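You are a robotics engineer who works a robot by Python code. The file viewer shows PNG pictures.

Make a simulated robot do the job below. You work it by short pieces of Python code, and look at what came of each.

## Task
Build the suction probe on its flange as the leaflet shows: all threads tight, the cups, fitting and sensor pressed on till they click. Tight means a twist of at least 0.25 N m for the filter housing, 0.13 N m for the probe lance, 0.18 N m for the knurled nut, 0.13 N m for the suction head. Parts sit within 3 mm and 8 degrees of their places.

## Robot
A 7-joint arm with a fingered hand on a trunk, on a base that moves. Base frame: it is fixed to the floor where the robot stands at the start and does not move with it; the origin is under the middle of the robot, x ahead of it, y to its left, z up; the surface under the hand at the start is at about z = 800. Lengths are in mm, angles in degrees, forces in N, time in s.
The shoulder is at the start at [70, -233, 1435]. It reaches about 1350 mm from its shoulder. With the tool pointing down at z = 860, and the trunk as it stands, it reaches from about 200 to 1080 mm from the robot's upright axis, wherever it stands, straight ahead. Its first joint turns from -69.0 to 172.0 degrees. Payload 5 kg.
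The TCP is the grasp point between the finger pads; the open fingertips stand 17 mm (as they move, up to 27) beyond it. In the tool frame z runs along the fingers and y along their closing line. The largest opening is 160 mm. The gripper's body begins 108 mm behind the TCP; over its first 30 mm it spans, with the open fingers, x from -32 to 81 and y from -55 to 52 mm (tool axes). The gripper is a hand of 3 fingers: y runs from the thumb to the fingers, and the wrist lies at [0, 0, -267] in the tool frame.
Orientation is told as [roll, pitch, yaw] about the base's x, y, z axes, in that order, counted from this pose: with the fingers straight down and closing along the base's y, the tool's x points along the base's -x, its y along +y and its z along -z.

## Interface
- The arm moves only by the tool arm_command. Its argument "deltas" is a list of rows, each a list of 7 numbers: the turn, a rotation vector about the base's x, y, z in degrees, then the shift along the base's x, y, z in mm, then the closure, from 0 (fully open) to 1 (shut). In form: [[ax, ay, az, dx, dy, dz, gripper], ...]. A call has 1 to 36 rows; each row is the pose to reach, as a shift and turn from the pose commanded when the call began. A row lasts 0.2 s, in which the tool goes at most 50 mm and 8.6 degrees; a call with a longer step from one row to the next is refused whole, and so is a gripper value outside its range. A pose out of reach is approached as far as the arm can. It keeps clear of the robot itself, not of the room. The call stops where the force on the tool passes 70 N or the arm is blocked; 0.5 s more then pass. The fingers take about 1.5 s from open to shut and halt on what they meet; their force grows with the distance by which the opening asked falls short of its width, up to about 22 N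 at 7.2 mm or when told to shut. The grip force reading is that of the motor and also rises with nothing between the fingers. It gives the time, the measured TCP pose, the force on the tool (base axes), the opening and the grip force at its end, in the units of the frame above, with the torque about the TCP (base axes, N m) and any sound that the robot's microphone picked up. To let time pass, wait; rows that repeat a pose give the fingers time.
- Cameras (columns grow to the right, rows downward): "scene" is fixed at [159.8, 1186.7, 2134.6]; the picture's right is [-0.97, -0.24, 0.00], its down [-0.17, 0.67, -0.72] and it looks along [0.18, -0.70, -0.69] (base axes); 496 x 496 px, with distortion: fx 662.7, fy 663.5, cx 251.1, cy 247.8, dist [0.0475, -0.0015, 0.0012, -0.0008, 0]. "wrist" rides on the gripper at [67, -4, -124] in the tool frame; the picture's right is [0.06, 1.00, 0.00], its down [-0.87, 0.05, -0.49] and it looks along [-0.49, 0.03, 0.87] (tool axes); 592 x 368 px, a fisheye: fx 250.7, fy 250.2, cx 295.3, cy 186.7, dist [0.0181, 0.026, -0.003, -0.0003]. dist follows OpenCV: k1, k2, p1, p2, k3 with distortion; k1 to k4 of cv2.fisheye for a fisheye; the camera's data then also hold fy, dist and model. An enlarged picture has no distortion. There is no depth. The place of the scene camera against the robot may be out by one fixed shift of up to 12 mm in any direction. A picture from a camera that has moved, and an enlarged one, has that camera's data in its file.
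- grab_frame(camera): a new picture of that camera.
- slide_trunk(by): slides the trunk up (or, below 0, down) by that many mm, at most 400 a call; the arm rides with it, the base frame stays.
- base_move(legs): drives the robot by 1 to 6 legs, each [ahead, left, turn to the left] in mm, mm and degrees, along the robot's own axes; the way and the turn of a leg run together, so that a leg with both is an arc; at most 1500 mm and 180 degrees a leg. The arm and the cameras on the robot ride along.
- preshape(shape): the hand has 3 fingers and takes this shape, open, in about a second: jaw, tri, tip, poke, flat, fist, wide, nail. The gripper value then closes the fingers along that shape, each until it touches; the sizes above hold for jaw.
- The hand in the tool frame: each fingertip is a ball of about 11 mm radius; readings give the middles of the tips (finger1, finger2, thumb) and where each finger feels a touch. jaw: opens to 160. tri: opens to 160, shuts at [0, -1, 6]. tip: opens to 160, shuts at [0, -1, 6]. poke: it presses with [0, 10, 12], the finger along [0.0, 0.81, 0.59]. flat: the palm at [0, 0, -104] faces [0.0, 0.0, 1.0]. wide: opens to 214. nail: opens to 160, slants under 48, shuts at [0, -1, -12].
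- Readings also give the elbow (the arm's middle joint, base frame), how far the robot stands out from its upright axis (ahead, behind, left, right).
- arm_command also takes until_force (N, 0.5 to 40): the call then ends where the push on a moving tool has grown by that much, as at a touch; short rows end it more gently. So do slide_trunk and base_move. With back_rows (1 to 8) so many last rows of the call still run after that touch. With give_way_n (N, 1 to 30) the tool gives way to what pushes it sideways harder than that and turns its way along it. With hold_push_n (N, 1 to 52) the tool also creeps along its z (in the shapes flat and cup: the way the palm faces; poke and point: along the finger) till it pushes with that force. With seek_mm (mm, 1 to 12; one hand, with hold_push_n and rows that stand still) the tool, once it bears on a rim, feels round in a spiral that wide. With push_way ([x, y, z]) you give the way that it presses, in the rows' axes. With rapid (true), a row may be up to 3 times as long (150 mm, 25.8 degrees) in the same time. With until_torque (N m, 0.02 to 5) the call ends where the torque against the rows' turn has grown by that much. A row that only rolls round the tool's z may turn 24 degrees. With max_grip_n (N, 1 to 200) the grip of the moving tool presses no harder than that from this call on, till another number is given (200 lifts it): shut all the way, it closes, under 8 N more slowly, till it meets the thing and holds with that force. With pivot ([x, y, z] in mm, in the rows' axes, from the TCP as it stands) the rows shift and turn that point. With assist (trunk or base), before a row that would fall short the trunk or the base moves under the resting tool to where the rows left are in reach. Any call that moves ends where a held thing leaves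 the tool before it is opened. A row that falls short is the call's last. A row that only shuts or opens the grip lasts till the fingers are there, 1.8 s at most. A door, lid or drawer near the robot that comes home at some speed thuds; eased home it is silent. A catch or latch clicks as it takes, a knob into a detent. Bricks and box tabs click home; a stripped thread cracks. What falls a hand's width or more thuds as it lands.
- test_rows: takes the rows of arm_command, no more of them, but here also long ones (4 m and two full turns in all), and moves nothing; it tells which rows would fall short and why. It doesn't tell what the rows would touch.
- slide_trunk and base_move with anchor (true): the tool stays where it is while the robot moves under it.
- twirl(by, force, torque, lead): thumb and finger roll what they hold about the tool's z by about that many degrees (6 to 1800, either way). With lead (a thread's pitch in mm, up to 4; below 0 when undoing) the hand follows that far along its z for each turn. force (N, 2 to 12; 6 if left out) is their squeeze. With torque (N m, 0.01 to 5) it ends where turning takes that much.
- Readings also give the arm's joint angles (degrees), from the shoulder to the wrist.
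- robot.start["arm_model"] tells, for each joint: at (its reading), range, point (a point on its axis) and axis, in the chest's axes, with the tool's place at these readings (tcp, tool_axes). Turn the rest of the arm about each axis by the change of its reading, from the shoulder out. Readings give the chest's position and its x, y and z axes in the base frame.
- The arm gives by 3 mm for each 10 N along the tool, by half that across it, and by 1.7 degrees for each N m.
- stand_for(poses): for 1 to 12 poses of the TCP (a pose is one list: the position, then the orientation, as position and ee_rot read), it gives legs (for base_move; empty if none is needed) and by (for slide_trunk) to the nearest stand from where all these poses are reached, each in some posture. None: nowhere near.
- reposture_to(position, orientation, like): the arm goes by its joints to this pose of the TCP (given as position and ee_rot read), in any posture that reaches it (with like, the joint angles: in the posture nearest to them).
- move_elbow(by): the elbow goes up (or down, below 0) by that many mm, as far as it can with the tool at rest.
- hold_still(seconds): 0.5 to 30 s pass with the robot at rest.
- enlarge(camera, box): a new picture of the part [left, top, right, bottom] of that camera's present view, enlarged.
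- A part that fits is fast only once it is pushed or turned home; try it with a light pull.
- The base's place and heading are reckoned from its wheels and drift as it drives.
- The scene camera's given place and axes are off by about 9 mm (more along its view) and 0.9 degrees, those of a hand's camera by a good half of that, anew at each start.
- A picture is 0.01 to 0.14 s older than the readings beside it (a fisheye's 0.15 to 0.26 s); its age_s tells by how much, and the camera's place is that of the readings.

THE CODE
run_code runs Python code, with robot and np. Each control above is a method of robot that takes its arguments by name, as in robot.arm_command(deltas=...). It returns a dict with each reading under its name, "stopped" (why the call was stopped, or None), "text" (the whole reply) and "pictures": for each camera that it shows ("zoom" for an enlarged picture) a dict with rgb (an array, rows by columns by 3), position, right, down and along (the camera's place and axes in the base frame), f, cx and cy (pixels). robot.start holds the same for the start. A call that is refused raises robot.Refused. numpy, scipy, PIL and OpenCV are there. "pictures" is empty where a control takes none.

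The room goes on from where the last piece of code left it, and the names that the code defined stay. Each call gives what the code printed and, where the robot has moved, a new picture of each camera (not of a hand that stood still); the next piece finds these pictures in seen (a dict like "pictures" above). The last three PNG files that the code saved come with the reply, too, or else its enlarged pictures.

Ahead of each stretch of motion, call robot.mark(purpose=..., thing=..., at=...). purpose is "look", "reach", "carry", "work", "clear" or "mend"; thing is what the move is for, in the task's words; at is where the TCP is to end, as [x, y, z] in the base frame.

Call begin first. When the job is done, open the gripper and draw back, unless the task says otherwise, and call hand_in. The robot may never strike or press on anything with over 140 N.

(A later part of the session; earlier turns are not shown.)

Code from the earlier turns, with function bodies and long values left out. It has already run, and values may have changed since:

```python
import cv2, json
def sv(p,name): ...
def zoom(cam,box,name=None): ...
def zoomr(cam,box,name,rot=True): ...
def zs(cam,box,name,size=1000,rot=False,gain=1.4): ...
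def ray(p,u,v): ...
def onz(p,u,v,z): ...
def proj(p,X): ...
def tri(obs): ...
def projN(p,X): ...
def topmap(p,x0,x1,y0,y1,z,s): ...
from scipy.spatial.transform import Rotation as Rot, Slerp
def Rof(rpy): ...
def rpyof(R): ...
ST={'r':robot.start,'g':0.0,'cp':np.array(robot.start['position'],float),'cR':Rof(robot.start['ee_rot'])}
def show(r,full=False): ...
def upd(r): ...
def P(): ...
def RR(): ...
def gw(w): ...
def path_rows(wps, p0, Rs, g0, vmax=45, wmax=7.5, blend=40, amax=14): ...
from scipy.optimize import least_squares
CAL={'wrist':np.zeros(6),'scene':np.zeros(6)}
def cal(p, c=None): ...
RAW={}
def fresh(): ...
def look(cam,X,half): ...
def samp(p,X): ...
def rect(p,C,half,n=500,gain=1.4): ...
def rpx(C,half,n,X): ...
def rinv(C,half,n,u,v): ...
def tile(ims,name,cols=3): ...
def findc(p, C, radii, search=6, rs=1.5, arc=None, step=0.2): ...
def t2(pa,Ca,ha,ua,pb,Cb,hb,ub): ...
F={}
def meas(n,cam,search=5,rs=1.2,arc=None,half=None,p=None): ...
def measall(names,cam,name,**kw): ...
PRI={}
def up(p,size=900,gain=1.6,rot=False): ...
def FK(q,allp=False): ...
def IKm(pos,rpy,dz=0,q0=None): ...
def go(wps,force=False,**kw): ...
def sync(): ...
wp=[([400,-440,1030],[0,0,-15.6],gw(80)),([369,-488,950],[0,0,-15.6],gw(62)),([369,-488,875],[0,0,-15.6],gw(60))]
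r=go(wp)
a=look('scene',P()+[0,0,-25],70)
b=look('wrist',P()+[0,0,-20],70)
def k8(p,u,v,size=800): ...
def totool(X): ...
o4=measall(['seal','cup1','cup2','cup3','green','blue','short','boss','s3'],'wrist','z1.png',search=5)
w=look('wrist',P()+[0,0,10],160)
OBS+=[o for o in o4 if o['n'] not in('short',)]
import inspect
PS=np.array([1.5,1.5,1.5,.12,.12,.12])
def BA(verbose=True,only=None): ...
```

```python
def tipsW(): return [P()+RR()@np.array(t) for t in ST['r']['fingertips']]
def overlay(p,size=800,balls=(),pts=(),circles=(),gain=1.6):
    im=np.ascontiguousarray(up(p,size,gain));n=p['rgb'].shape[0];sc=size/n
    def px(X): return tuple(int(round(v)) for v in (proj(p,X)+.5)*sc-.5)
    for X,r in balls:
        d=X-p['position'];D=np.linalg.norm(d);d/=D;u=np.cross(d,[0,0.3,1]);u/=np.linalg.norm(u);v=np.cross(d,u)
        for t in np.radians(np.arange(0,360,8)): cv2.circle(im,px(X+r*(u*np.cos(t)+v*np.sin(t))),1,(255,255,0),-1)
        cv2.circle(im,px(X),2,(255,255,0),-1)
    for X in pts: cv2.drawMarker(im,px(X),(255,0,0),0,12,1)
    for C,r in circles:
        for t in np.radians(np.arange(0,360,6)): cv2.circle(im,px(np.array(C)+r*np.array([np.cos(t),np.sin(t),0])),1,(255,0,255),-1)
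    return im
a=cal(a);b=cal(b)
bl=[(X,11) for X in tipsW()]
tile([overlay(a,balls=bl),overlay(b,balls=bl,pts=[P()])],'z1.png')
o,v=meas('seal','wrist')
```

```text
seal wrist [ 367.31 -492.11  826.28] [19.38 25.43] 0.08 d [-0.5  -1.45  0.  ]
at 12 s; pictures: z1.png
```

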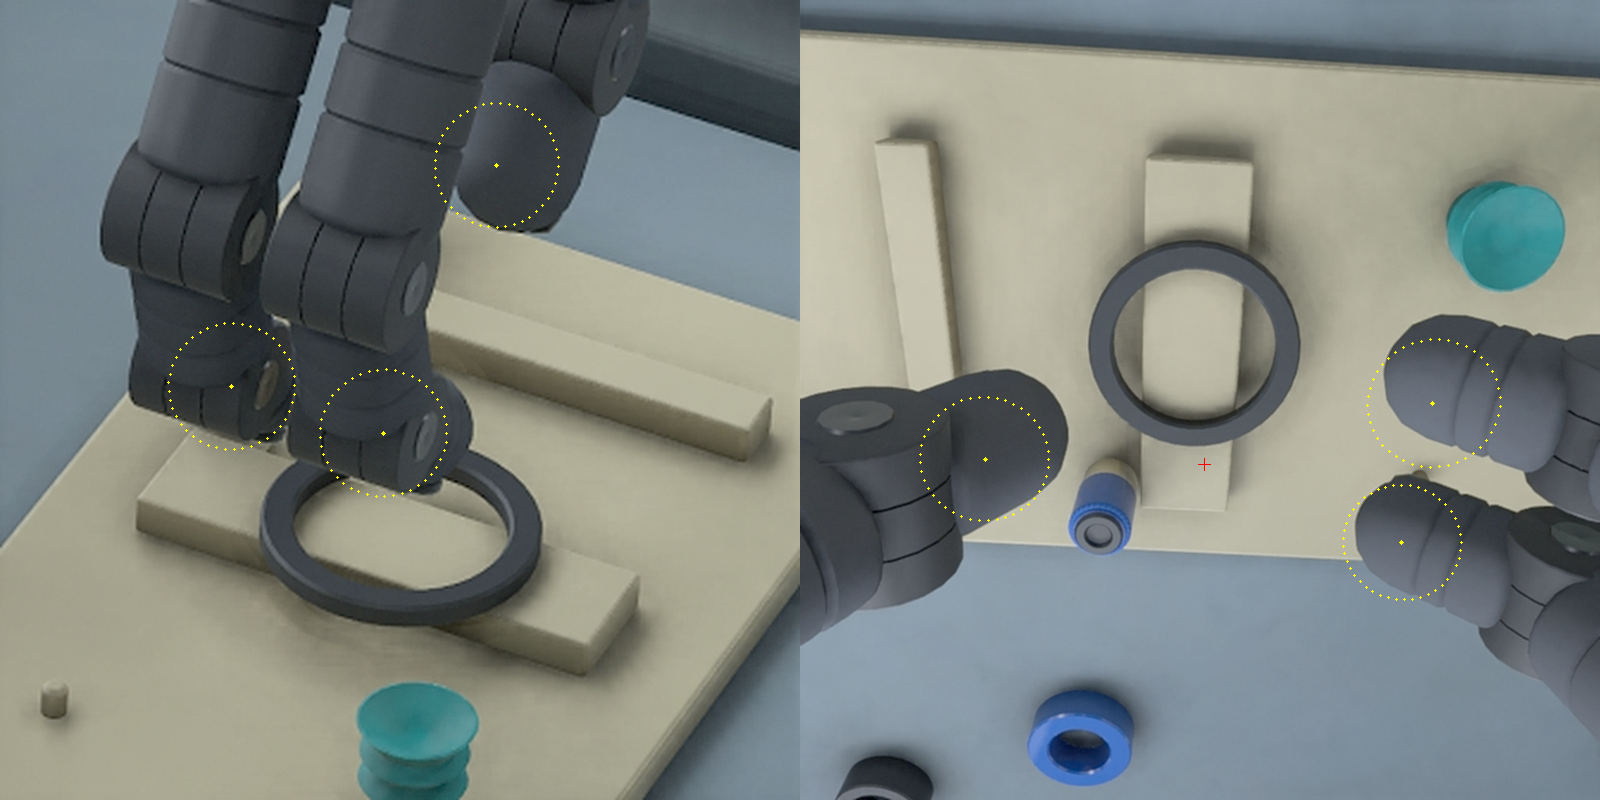

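```python
src=inspect.getsource(BA) if False else None
HE={'c':np.array([-2.1,1.0,5.45]),'s':np.array([.5,.7,.7])}
def BA(verbose=True,only=None,poses_out=False):
    names=sorted({o['n'] for o in OBS});idx={n:i for i,n in enumerate(names)}
    poses=[]
    for o in OBS:
        k=tuple(np.round(o['p']['position'],2))
        if o['p']['cam']=='wrist' and k not in poses: poses.append(k)
    pi={k:i for i,k in enumerate(poses)};N=len(names)
    Ms=[];Ps=[];Ds=[]
    for o in OBS:
        p=o['p'];M=np.array([p['right'],p['down'],p['along']],float).T;U,_,Vt=np.linalg.svd(M);Ms.append(U@Vt);Ps.append(p['position'])
        Ds.append([(o['uv'][0]-p['cx'])/p['f'],(o['uv'][1]-p['cy'])/p['f'],1])
    Ms=np.array(Ms);Ps=np.array(Ps);Ds=np.array(Ds)
    isw=np.array([o['p']['cam']=='wrist' for o in OBS]);pj=np.array([pi.get(tuple(np.round(o['p']['position'],2)),0) for o in OBS])
    fi=np.array([idx[o['n']] for o in OBS]);sg=np.array([o.get('s',.2) for o in OBS]);kk=np.array([o['k'][-1] for o in OBS])
    C0=np.array([F[n]['C'] for n in names])
    def f(x):
        res=[(x[0:3]-HE['c'])/HE['s'],x[3:6]/.35,x[6:9]/12,x[9:12]/.7]
        X=x[12:12+4*N].reshape(N,4);D=x[12+4*N:].reshape(-1,6)
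        res.append((D/PS).ravel())
        c=np.where(isw[:,None],x[0:6]+D[pj],x[6:12])
        oo=Ps+np.einsum('nij,nj->ni',Ms,c[:,:3]);d=np.einsum('nij,nj->ni',Ms,Rot.from_rotvec(c[:,3:],degrees=True).apply(Ds))
        Xn=X[fi];e=oo+d*((Xn[:,2]-oo[:,2])/d[:,2])[:,None]-Xn[:,:3]
        res+= [(e[:,:2]/sg[:,None]).ravel(),(kk*abs(Xn[:,2]-oo[:,2])-Xn[:,3])/(sg*1.25),((X[:,:3]-C0)/60).ravel()]
        for n,(ax,v,s) in PRI.items():
            if n in idx: res.append(np.atleast_1d((X[idx[n],ax]-v)/s))
        for grp in(['s1','s2','s3','s4'],['cup1','cup2','cup3'],['white1','white2'],['green','blue','red']):
            zz=np.array([X[idx[n],2] for n in grp if n in idx]);res.append((zz-zz.mean())/.05)
        return np.concatenate(res)
    x0=np.r_[CAL['wrist'],CAL['scene'],np.concatenate([np.r_[F[n]['C'],F[n]['r'][-1]] for n in names]),np.zeros(6*len(poses))]
    s=least_squares(f,x0,loss='soft_l1',f_scale=1.5)
    CAL['wrist']=s.x[:6];CAL['scene']=s.x[6:12]
    sd=np.sqrt(np.diag(np.linalg.inv(s.jac.T@s.jac)))
    print('wrist',s.x[:6],sd[:6]);print('scene',s.x[6:12],sd[6:12]);print('rms',np.sqrt(np.mean(s.fun**2)),'cost',s.cost)
    X=s.x[12:12+4*N].reshape(N,4)
    for n in names:
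        F[n]['C']=X[idx[n],:3].copy();F[n]['r']=F[n]['r']*X[idx[n],3]/F[n]['r'][-1]
        if verbose and (only is None or n in only): print(n,X[idx[n]],sd[12+4*idx[n]:15+4*idx[n]],sum(o['n']==n for o in OBS))
    if poses_out:
        for k,dv in zip(poses,s.x[12+4*N:].reshape(-1,6)): print(np.array(k),dv)
    return s
s=BA(poses_out=True)
a=cal(a);b=cal(b)
tile([overlay(a,balls=bl),overlay(b,balls=bl,pts=[P()])],'z1.png')
o,v=meas('seal','wrist');sealC=o['c']
def ydir(yaw): return np.array([-np.sin(np.radians(yaw)),np.cos(np.radians(yaw)),0])
sync()
T=sealC-1.5*ydir(-32)
r=go([([T[0],T[1],834],[0,0,-32],None)],amax=10)
fresh()
a2=look('scene',P()+[0,0,-5],60);b2=look('wrist',P()+[0,0,-5],60)
o,v=meas('seal','wrist');print('ring in tool',totool(o['c']))
bl=[(X,11) for X in tipsW()]
tile([overlay(a2,balls=bl),overlay(b2,balls=bl,pts=[P()])],'z2.png')
```

```text
wrist [-2.08  0.99  5.47 -0.   -0.2  -0.11] [0.5  0.7  0.7  0.1  0.11 0.14]
scene [ -1.59 -13.08  -2.19  -0.17   0.06   0.48] [4.25 2.91 4.71 0.09 0.12 0.12]
rms 0.2713896573342317 cost 9.913218818105712
blue [ 505.88 -565.07  813.89   17.85] [1.53 1.78 1.47] 2
boss [ 523.27 -143.27  851.58   18.6 ] [1.21 1.11 1.41] 5
cup1 [ 387.42 -308.42  835.32   10.68] [1.2  1.19 1.42] 4
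cup2 [ 371.66 -366.23  835.32   10.66] [1.24 1.26 1.42] 4
cup3 [ 355.94 -424.04  835.33   10.67] [1.3  1.37 1.43] 4
filter [ 672.43 -109.8   825.09   12.53] [19.53  1.78 56.74] 1
fitting [ 406.81 -526.71  837.65    6.25] [1.43 1.74 1.58] 2
green [ 311.48 -296.32  813.89   17.92] [1.24 1.23 1.47] 2
head [ 801.88 -122.37  819.48   27.91] [32.33  1.48 50.57] 1
housing [798.99  46.33 834.1   23.89] [31.21 18.98 47.66] 1
lancetop [ 455.05 -326.47  974.18    4.94] [1.18 1.16 1.29] 2
long [438.73 102.28 837.51  15.96] [ 9.73 37.67 45.72] 1
nut [ 559.54 -356.65  814.84   17.85] [1.31 1.32 1.51] 4
s1 [587.83 -86.79 814.24   4.8 ] [1.32 1.16 1.46] 2
s2 [497.52 -61.51 814.24   4.83] [1.26 1.09 1.46] 3
s3 [ 458.73 -199.9   814.25    4.83] [1.19 1.12 1.46] 5
s4 [ 549.11 -225.18  814.24    4.81] [1.25 1.17 1.46] 3
seal [ 370.29 -494.41  822.77   25.44] [1.39 1.56 1.52] 3
short [ 516.35 -625.    830.31   15.9 ] [ 9.51 47.9  34.92] 1
washer [ 441.75 -381.08  813.64   16.66] [1.26 1.32 1.5 ] 2
white1 [ 392.2  -144.41  809.76   15.94] [1.21 1.11 1.49] 4
white2 [ 796.94 -204.98  809.77   15.98] [1.77 1.46 1.49] 2
[ 522.8 -116.1 1256.8] [-0.46 -0.41  1.39 -0.04  0.04 -0.04]
[ 567.3  279.4 1266.6] [ 0.47 -0.15 -0.51  0.01 -0.05  0.04]
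[ 399.9 -310.5 1225. ] [-0.99  0.7  -0.83  0.02 -0.   -0.02]
[ 305.7 -476.3 1002.1] [ 1.27 -0.19  0.17  0.   -0.01  0.01]
seal wrist [ 369.98 -495.68  822.77] [19.4  25.52] 0.09 d [-0.32 -1.27  0.  ]
{'time': 14.1, 'position': [368.6, -496.2, 832.3], 'ee_rot': [0.2, -0.1, -32.0], 'wrist_force': [-1.1, -0.3, 1.4], 'ft_torque': [0.04, 0.0, -0.01], 'grip_width': 60.1, 'grasp_force': 0.1, 'fingertips': [[14.6, 38.9, -2.9], [-15.3, 40.1, -3.7], [0.3, -41.7, -3.7]], 'stopped': None}
  extra {"joints allow a turn about the tool's z of": [100.0, -230.0]}
  err [-0.58  0.75 -1.7 ]
seal wrist [ 369.92 -493.55  822.77] [19.42 25.42] 0.06 d [-0.38  0.87  0.  ]
ring in tool [0.31 2.92 9.54]
at 14 s; pictures: scene, wrist, z1.png, z2.png
```

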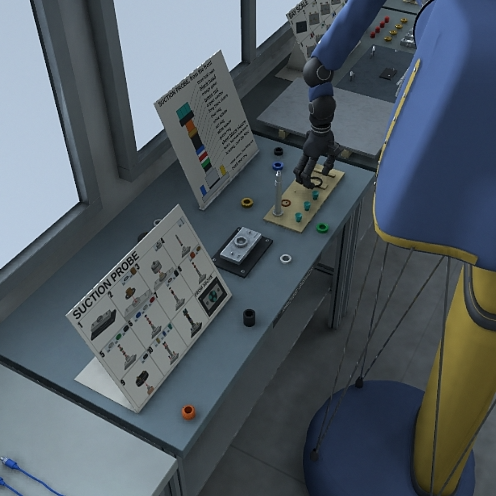

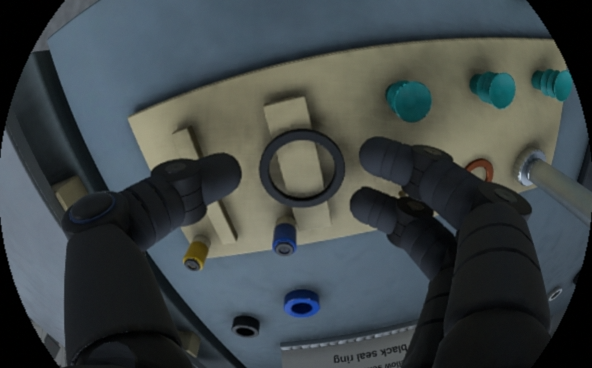

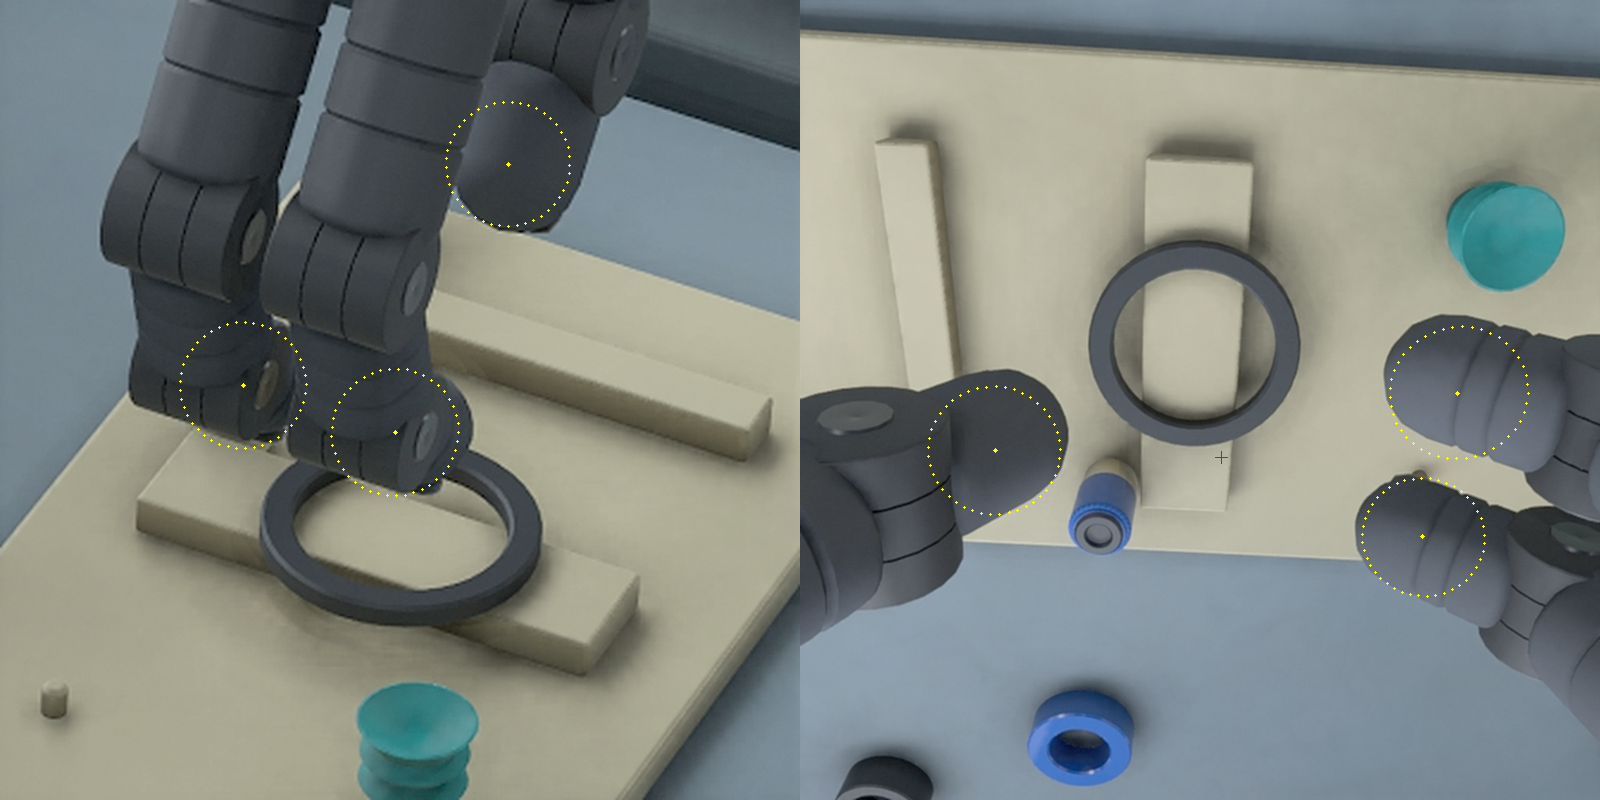

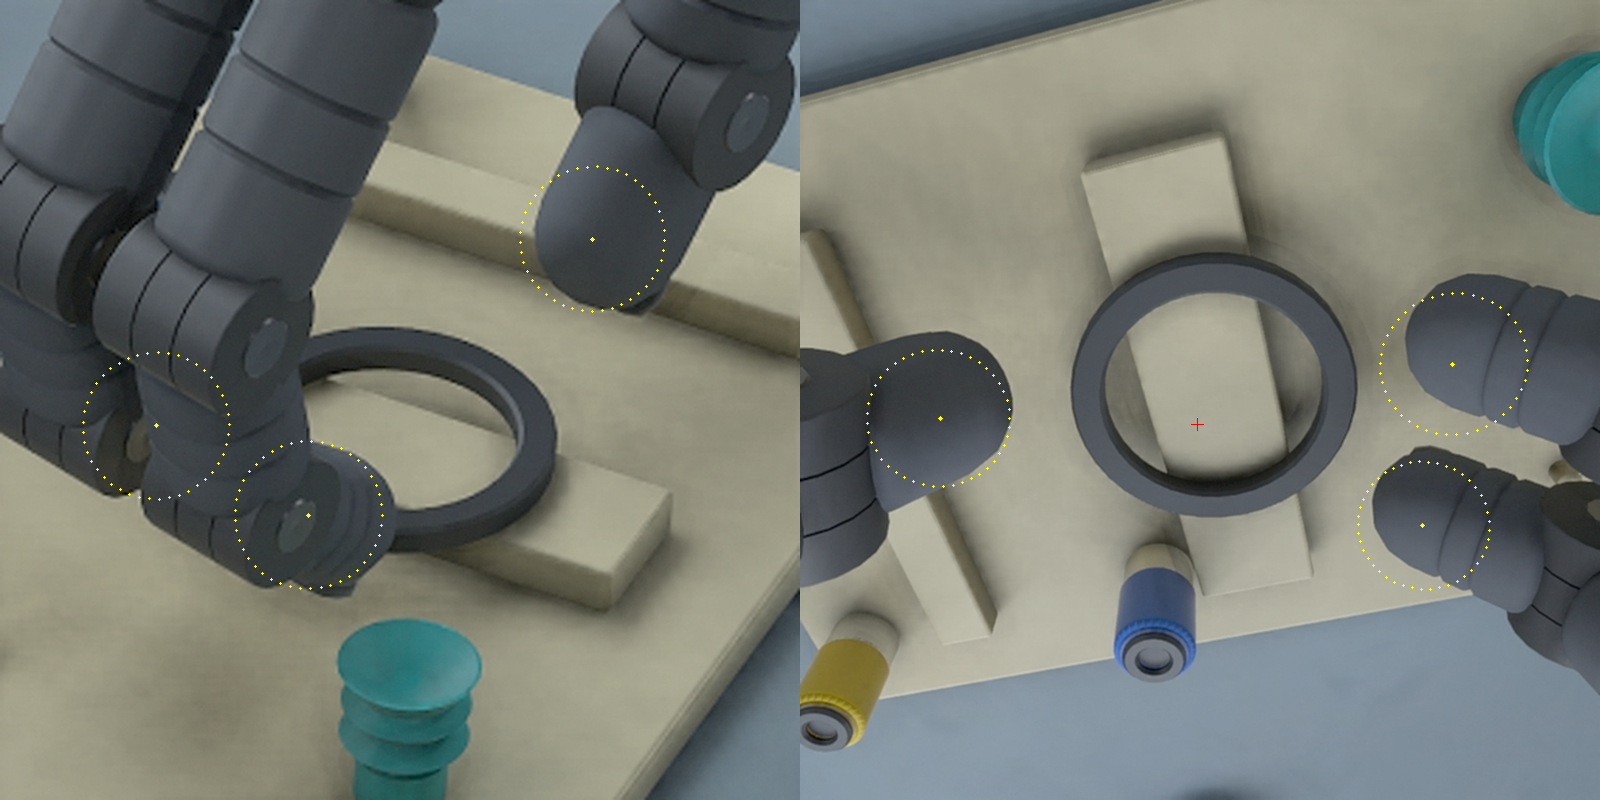

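```python
def cmd(rows,quiet=False,**kw):
    rows=[[float(x) for x in r] for r in rows]
    r=upd(robot.arm_command(deltas=rows,**kw));ST['g']=rows[-1][6];sync()
    if not quiet: show(r)
    return r
def touch(dz,step=1.5,f=2.5,dxy=(0,0),fast=0,back=None,**kw):
    rows=[];z=0
    while fast-z>0.01:
        z=min(fast,z+4);rows.append([0,0,0,dxy[0]*z/fast,dxy[1]*z/fast,-z,ST['g']])
    while z<dz-0.01:
        z=min(dz,z+step);rows.append([0,0,0,dxy[0],dxy[1],-z,ST['g']])
    return cmd(rows,until_force=f,**kw)
r=touch(19,fast=8,dxy=(-0.3,1.0));print(r['text'])
fresh()
a2=look('scene',P()+[0,0,-5],60);b2=look('wrist',P()+[0,0,-5],60)
tile([up(a2,800),up(b2,800)],'z2.png')
```

```text
{'time': 16.4, 'position': [366.2, -492.7, 818.5], 'ee_rot': [0.1, 0.0, -31.8], 'wrist_force': [0.8, 0.6, 1.2], 'ft_torque': [-0.04, 0.04, 0.0], 'grip_width': 60.1, 'grasp_force': 0.0, 'fingertips': [[14.6, 38.9, -2.9], [-15.3, 40.1, -3.7], [0.3, -41.7, -3.7]], 'stopped': "stopped in row 9: the force on the tool changed by as much as was asked; the commanded pose now lies on the row's line, as far along as the tool got"}
  extra {'touch': [None, None, [-0.4, -41.7, 10.1]], "joints allow a turn about the tool's z of": [110.0, -230.0], 'stopped in row 9': "the force on the tool changed by as much as was asked; the commanded pose now lies on the row's line, as far along as the tool got"}
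time: 16.4
position: [366.2, -492.7, 818.5]
ee_rot: [0.1, 0.0, -31.8]
wrist_force: [0.8, 0.6, 1.2]
ft_torque: [-0.04, 0.04, 0.0]
grip_width: 60.1
grasp_force: 0.0
shape: nail
fingertips: [[14.6, 38.9, -2.9], [-15.3, 40.1, -3.7], [0.3, -41.7, -3.7]]
touch: [-, -, [-0.4, -41.7, 10.1]]
joint angles: [70.1, 77.8, -123.6, 121.0, -42.7, -28.4, 63.9]
elbow: [203.4, -776.0, 1463.0]
joints allow a turn about the tool's z of: [110.0, -230.0]
trunk travel left (down, up): [-925.0, 15.0]
robot x, y, heading: [-2.9, -5.0, -0.1]
stands out: [463.0, 280.0, 280.0, 875.0]
chest position: [4.1, -8.2, 1534.2]
chest axes: [[1.0, 0.0, -0.0022], [0.0, 1.0, 0.0058], [0.0022, -0.0058, 1.0]]
stopped in row 9: the force on the tool changed by as much as was asked; the commanded pose now lies on the row's line, as far along as the tool got
at 16 s; pictures: scene, wrist, z2.png
```

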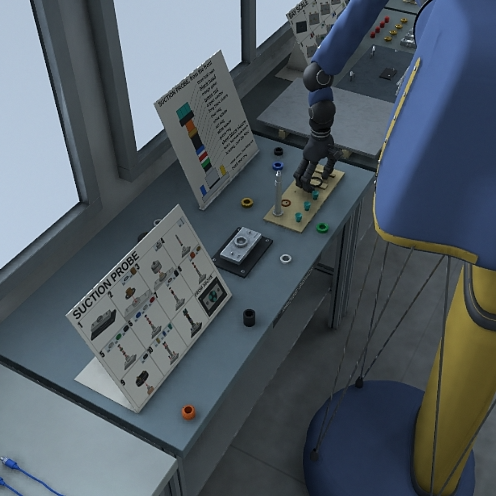

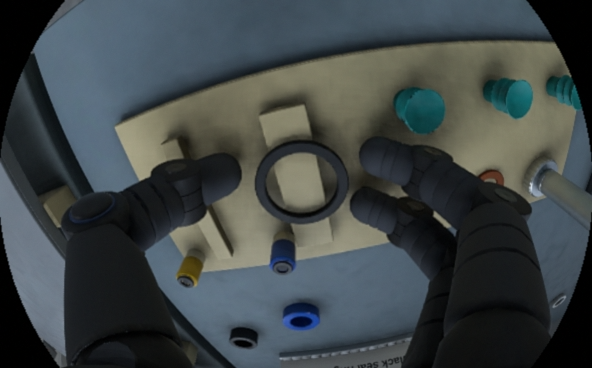

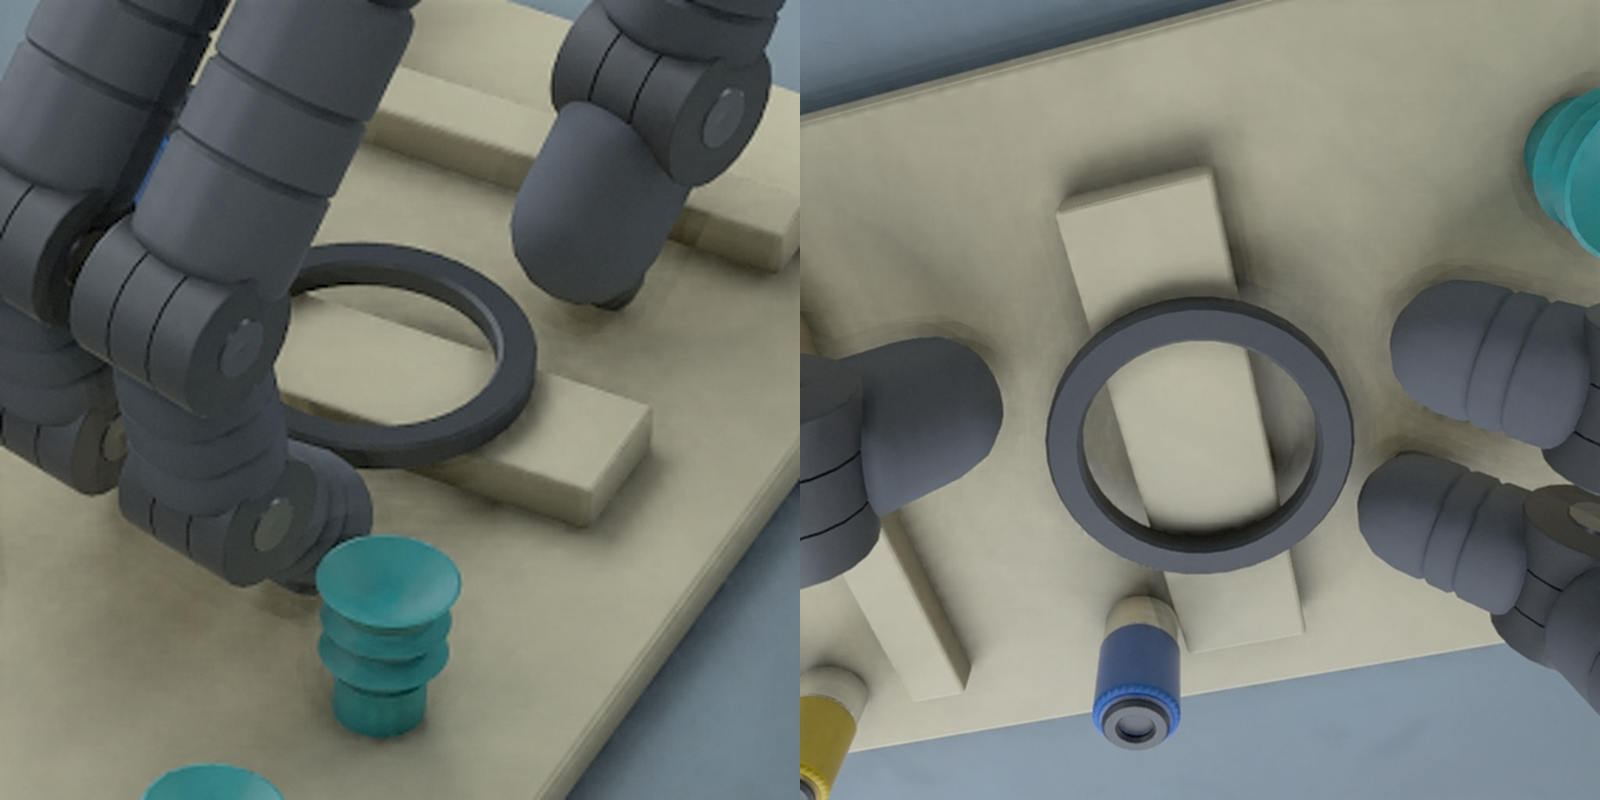

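```python
o,v=meas('seal','wrist');print('ring in tool',totool(o['c']))
e=totool(o['c']);d=RR()@np.array([e[0]-1.0,e[1]-1.5,0]);print(d)
r=cmd([[0,0,0,d[0],d[1],1.5,ST['g']],[0,0,0,d[0],d[1],1.5,1],[0,0,0,d[0],d[1],1.5,1]],max_grip_n=5)
fresh()
a2=look('scene',P()+[0,0,-5],60);b2=look('wrist',P()+[0,0,-5],60)
o,v=meas('seal','wrist');print('ring in tool',totool(o['c']))
tile([up(a2,800),up(b2,800)],'z2.png')
```

```text
seal wrist [ 368.61 -493.47  822.77] [19.36 25.35] 0.05 d [-1.69  0.95  0.  ]
ring in tool [-2.45  0.62 -4.27]
[ 2.47 -2.56 -0.  ]
{'time': 19.3, 'position': [369.9, -496.1, 819.8], 'ee_rot': [0.2, 0.0, -31.8], 'wrist_force': [-0.6, 0.9, 0.5], 'ft_torque': [0.02, 0.02, 0.03], 'grip_width': 0.1, 'grasp_force': 3.9, 'fingertips': [[15.4, 7.3, -12.1], [-15.3, 7.5, -12.3], [-0.6, -10.3, -13.5]], 'stopped': None}
  extra {'mean force': [0.28, -0.12, 0.19], "joints allow a turn about the tool's z of": [110.0, -230.0]}
seal wrist [ 367.39 -495.91  822.77] [19.77 26.61] 0.12 d [-2.91 -1.5   0.  ]
ring in tool [ 2.23 -1.15 -2.97]
at 19 s; pictures: scene, wrist, z2.png
```

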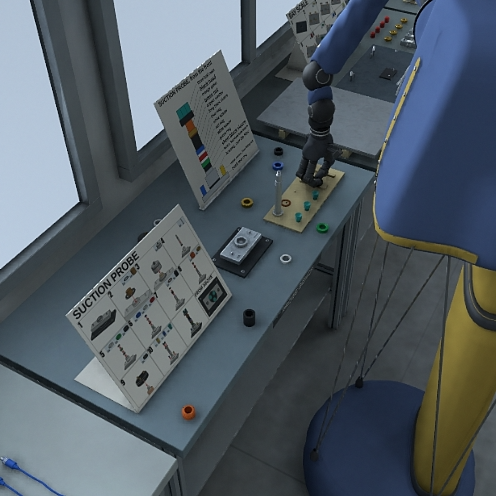

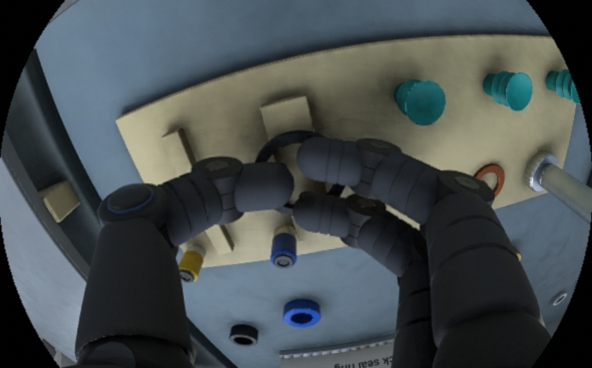

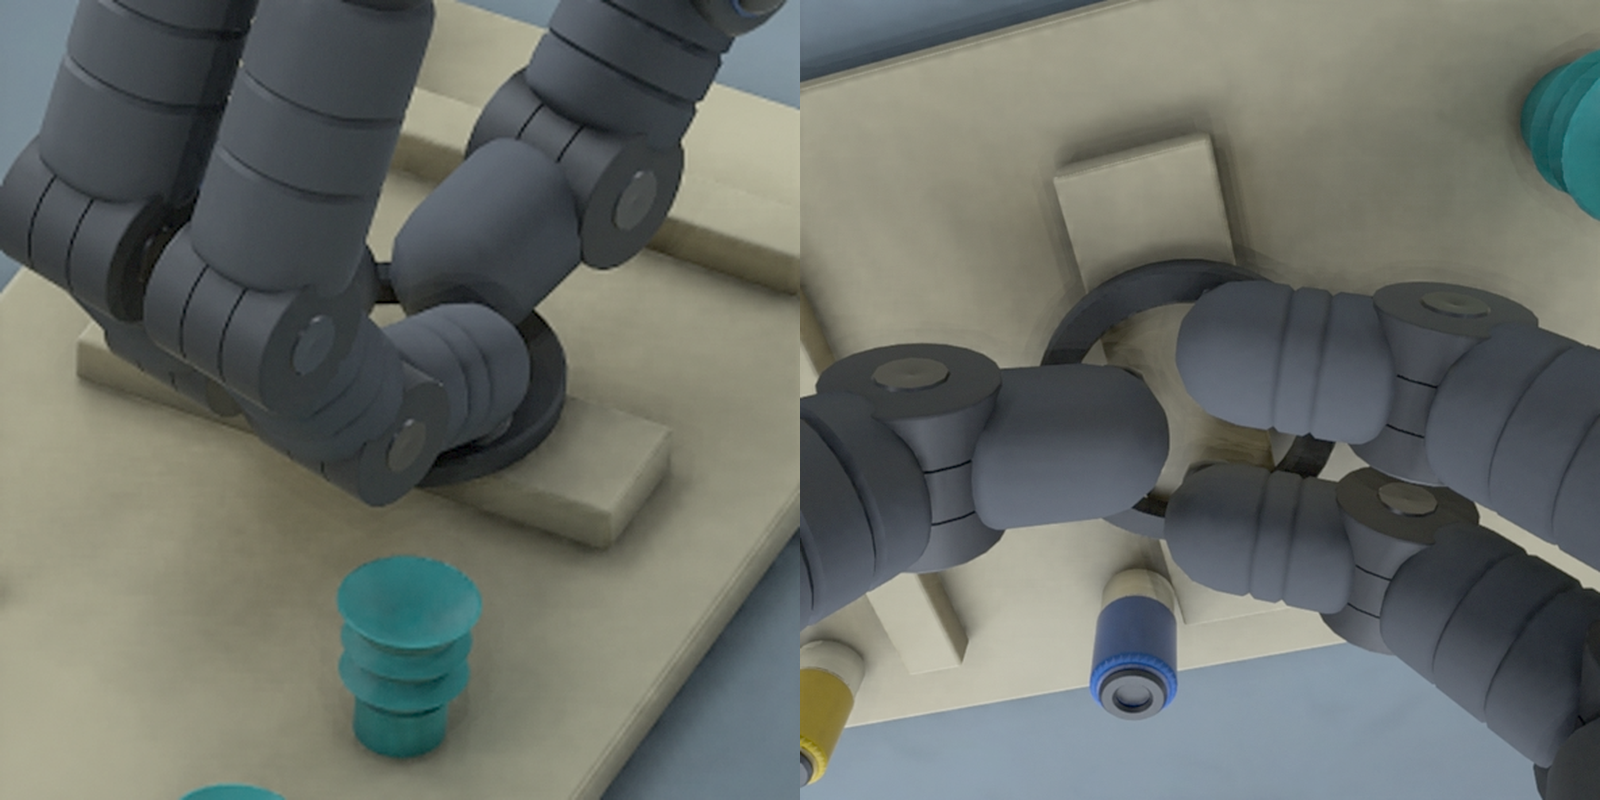

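```python
robot.mark(purpose='mend',thing='black seal ring',at=[369,-495,875])
r=go([([369,-495,875],None,None)],amax=12)
r=upd(robot.preshape(shape='tip'));ST['g']=0.;show(r)
fresh()
o5=measall(['seal','cup2','cup3','blue','fitting'],'wrist','z1.png',search=5)
```

```text
{'time': 20.5, 'position': [369.5, -495.2, 876.8], 'ee_rot': [0.2, -0.1, -31.8], 'wrist_force': [-0.6, 0.4, 0.5], 'ft_torque': [-0.02, -0.03, 0.04], 'grip_width': 0.1, 'grasp_force': 4.6, 'fingertips': [[15.0, 5.4, -13.6], [-15.0, 4.9, -12.4], [0.1, -8.8, -14.3]], 'stopped': None}
  extra {"joints allow a turn about the tool's z of": [100.0, -240.0]}
  err [ 0.5 -0.2  1.8]
{'time': 21.4, 'position': [369.5, -495.1, 876.5], 'ee_rot': [0.2, 0.0, -31.8], 'wrist_force': [0.7, 0.2, 0.8], 'ft_torque': [0.04, 0.01, 0.03], 'grip_width': 157.6, 'grasp_force': 0.0, 'fingertips': [[15.5, 82.5, 8.5], [-15.0, 82.3, 8.7], [-0.6, -88.6, 6.6]], 'stopped': None}
seal wrist [ 368.51 -494.42  822.77] [19.35 25.45] 0.07 d [-1.78 -0.01  0.  ]
cup2 wrist [ 371.58 -365.4   835.32] [10.66] 0.05 d [-0.09  0.83  0.  ]
cup3 wrist [ 355.87 -423.05  835.33] [10.62] 0.05 d [-0.07  0.99  0.  ]
blue wrist [ 505.6  -564.1   813.89] [10.54 17.95] 0.05 d [-0.28  0.98  0.  ]
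fitting wrist [ 406.07 -525.95  837.65] [6.76] 0.09 d [-0.74  0.77  0.  ]
at 21 s; pictures: scene, wrist, z1.png
```

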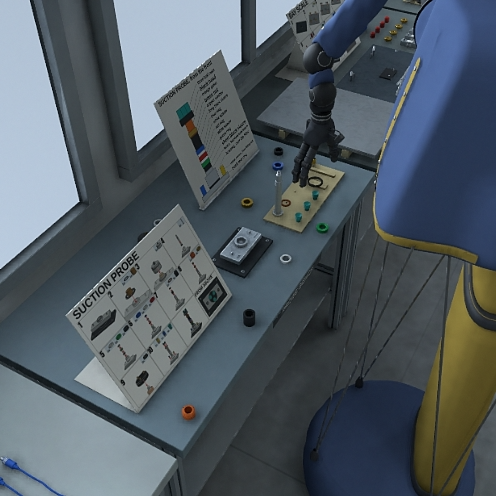

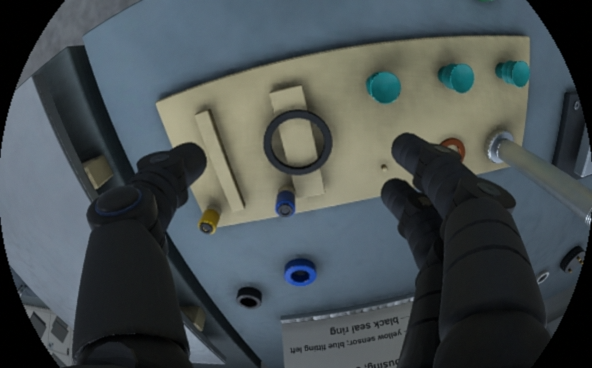

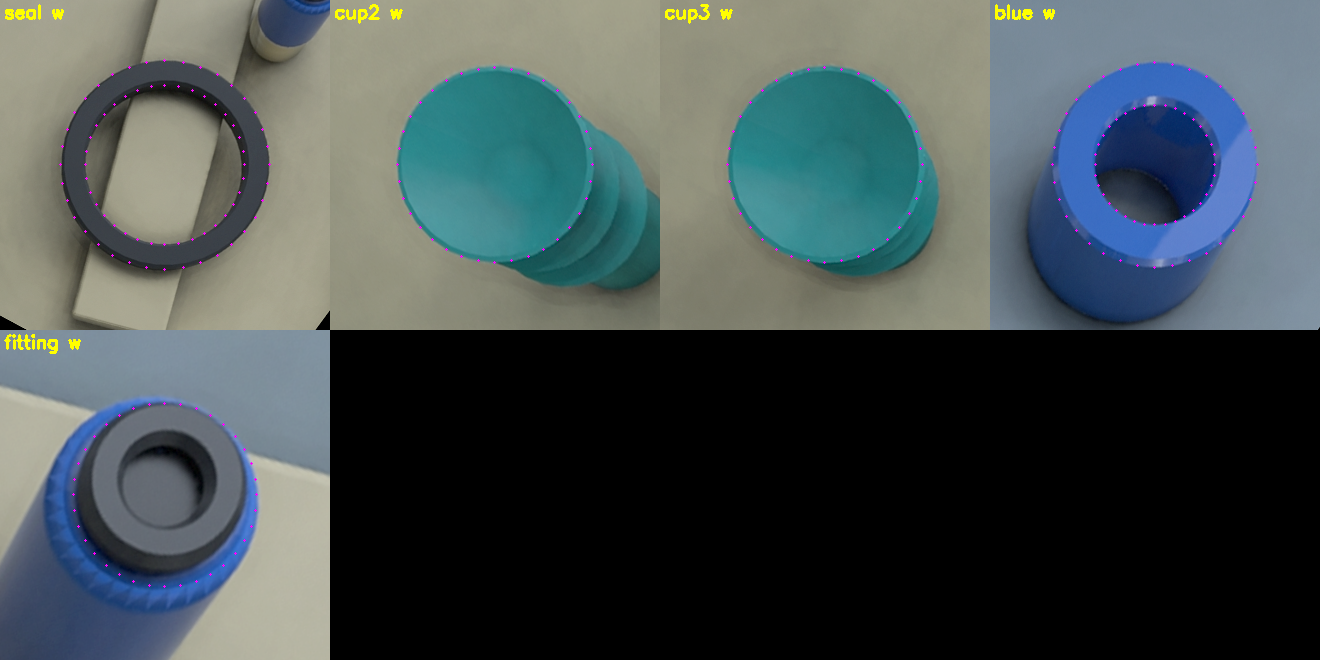

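```python
OBS+=[o for o in o5 if o['n'] in('cup2','cup3','blue')]
sealC=o5[0]['c'];F['sealb']=dict(C=sealC.copy(),r=F['seal']['r'].copy())
sync();T=sealC-1.5*ydir(-32)+np.array([.85,-.53,0])*1.0
r=go([([T[0],T[1],860],[0,0,-32],gw(70)),([T[0],T[1],842],[0,0,-32],gw(62))],amax=4,vmax=8,hold=1)
fresh()
a2=look('scene',P()+[0,0,-5],60);b2=look('wrist',P()+[0,0,-5],60)
o,v=meas('sealb','wrist');print('ring in tool',totool(o['c']))
bl=[(X,11) for X in tipsW()]
tile([overlay(a2,balls=bl),overlay(b2,balls=bl,pts=[P()])],'z2.png')
```

```text
{'time': 23.3, 'position': [368.5, -495.8, 840.3], 'ee_rot': [-0.1, -0.3, -32.4], 'wrist_force': [0.5, -0.5, 0.0], 'ft_torque': [0.0, -0.01, 0.01], 'grip_width': 67.9, 'grasp_force': 0.0, 'fingertips': [[14.7, 42.1, 5.5], [-15.1, 41.9, 6.7], [0.4, -48.5, 4.8]], 'stopped': None}
  extra {"joints allow a turn about the tool's z of": [100.0, -240.0]}
  err [-0.06  0.42 -1.7 ]
sealb wrist [ 368.01 -496.29  822.77] [19.38 25.39] 0.07 d [-0.5  -1.88  0.  ]
ring in tool [ 0.24 -0.65 17.53]
at 23 s; pictures: scene, wrist, z2.png
```

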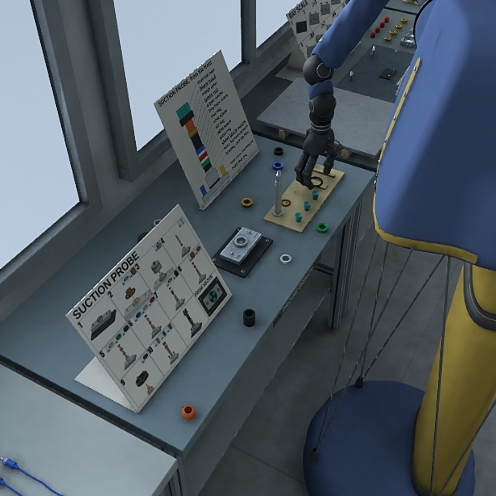

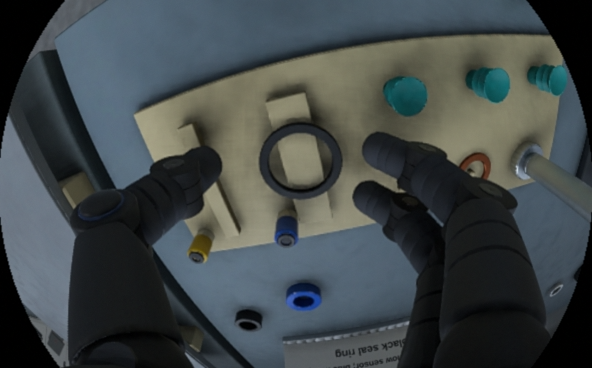

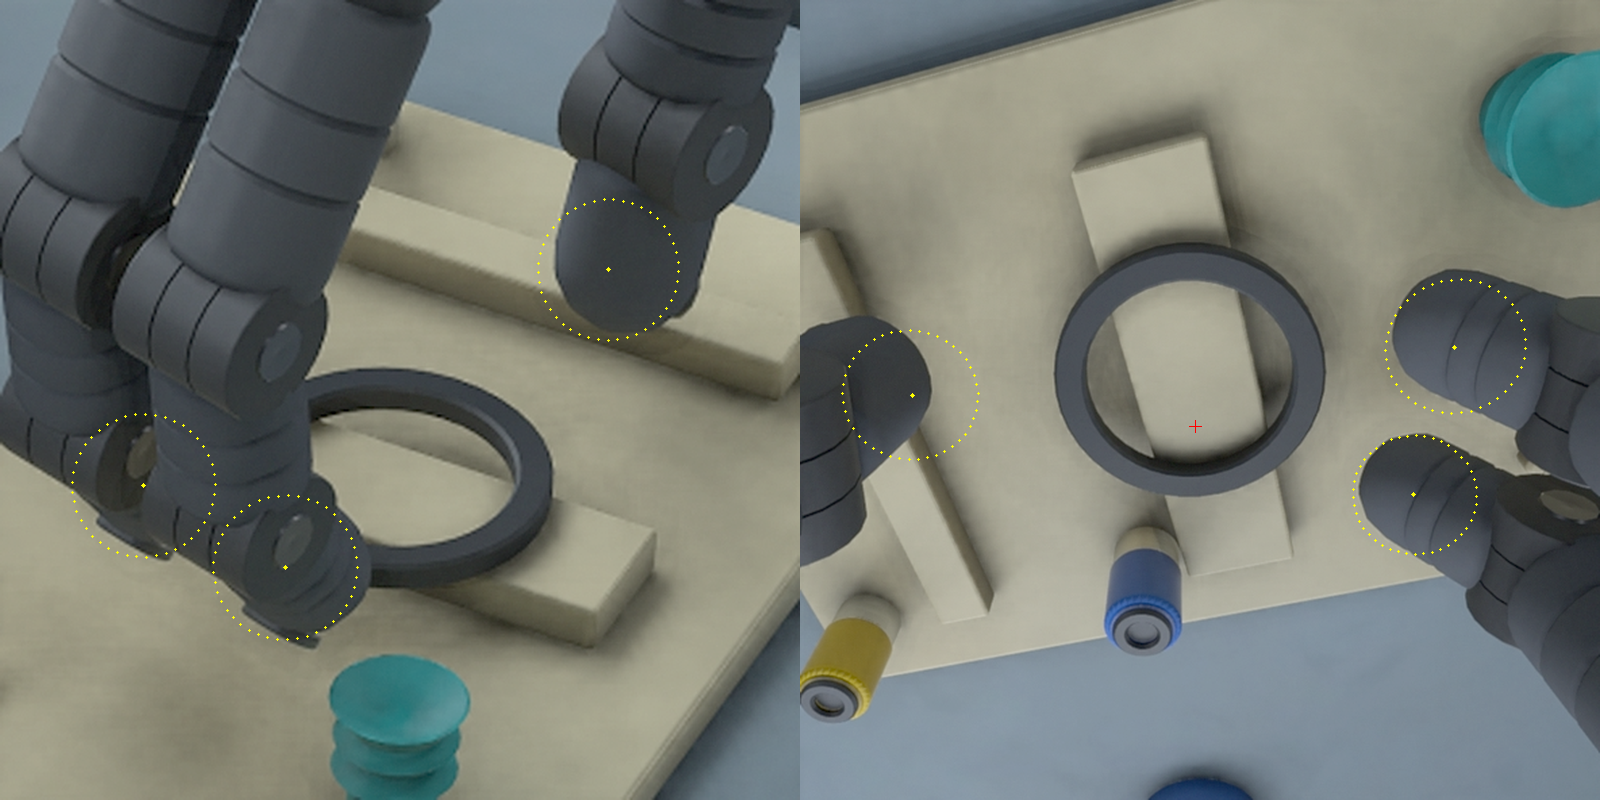

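```python
d=RR()@np.array([-0.8,0.8,0])
g=gw(55)
r=cmd([[0,0,0,d[0],d[1],-1,g],[0,0,0,d[0],d[1],-3,g],[0,0,0,d[0],d[1],-6,g],[0,0,0,d[0],d[1],-8.5,g],[0,0,0,d[0],d[1],-10.5,g]],until_force=3)
fresh()
a2=look('scene',P()+[0,0,-5],60);b2=look('wrist',P()+[0,0,-5],60)
o,v=meas('sealb','wrist');print('ring in tool',totool(o['c']))
bl=[(X,11) for X in tipsW()]
tile([overlay(a2,balls=bl),overlay(b2,balls=bl,pts=[P()])],'z2.png')
```

```text
{'time': 24.6, 'position': [368.3, -494.1, 830.5], 'ee_rot': [0.0, -0.3, -32.4], 'wrist_force': [-0.1, 0.7, 0.2], 'ft_torque': [-0.02, -0.02, -0.01], 'grip_width': 55.3, 'grasp_force': 0.0, 'fingertips': [[14.7, 37.9, 7.6], [-14.7, 38.3, 6.1], [0.2, -39.7, 4.5]], 'stopped': None}
  extra {"joints allow a turn about the tool's z of": [100.0, -240.0]}
sealb wrist [ 369.44 -494.56  822.77] [19.3  25.26] 0.05 d [ 0.93 -0.14  0.  ]
ring in tool [-1.16  0.22  7.74]
at 25 s; pictures: scene, wrist, z2.png
```

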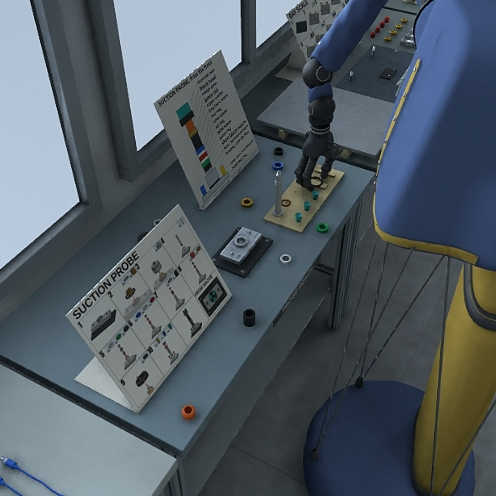

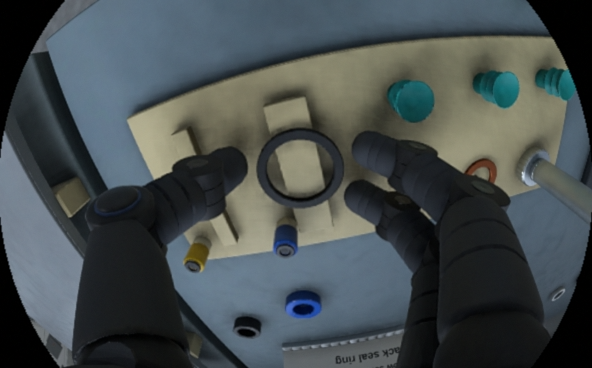

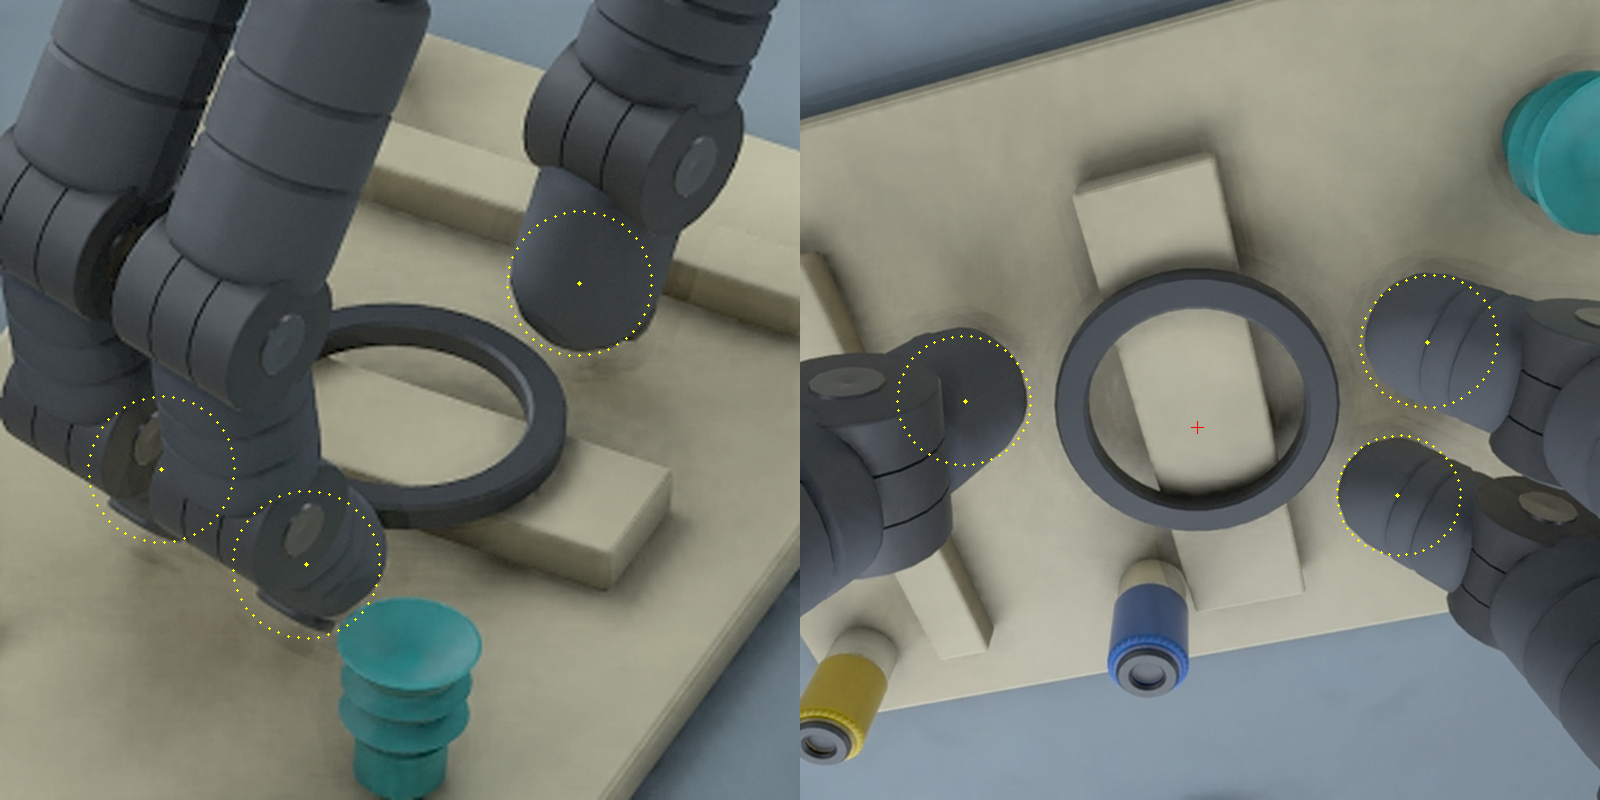

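```python
robot.mark(purpose='reach',thing='black seal ring',at=[368.5,-494.5,828])
d=RR()@np.array([-0.8,0.0,0])
r=cmd([[0,0,0,d[0],d[1],-2.5,ST['g']],[0,0,0,d[0],d[1],-2.5,1],[0,0,0,d[0],d[1],-2.5,1]],max_grip_n=5)
fresh()
a2=look('scene',P()+[0,0,-5],60);b2=look('wrist',P()+[0,0,-5],60)
o,v=meas('sealb','wrist');print('ring in tool',totool(o['c']))
tile([up(a2,800),up(b2,800)],'z2.png')
```

```text
{'time': 26.0, 'position': [369.5, -496.7, 827.2], 'ee_rot': [0.0, -0.3, -32.4], 'wrist_force': [-0.4, 0.6, -0.6], 'ft_torque': [0.0, 0.03, 0.02], 'grip_width': 41.7, 'grasp_force': 4.8, 'fingertips': [[14.7, 30.8, 6.1], [-14.5, 33.2, 5.2], [0.6, -33.9, 4.7]], 'stopped': None}
  extra {'mean force': [-0.31, 0.18, 0.24], 'touch': [[9.4, 23.4, 5.7], [-10.9, 24.6, 6.0], [0.2, -23.1, 6.1]], "joints allow a turn about the tool's z of": [110.0, -240.0]}
sealb wrist [ 370.27 -494.5   822.77] [20.23 25.08] 0.08 d [ 1.76 -0.08  0.  ]
ring in tool [0.55 2.28 4.43]
at 26 s; pictures: scene, wrist, z2.png
```

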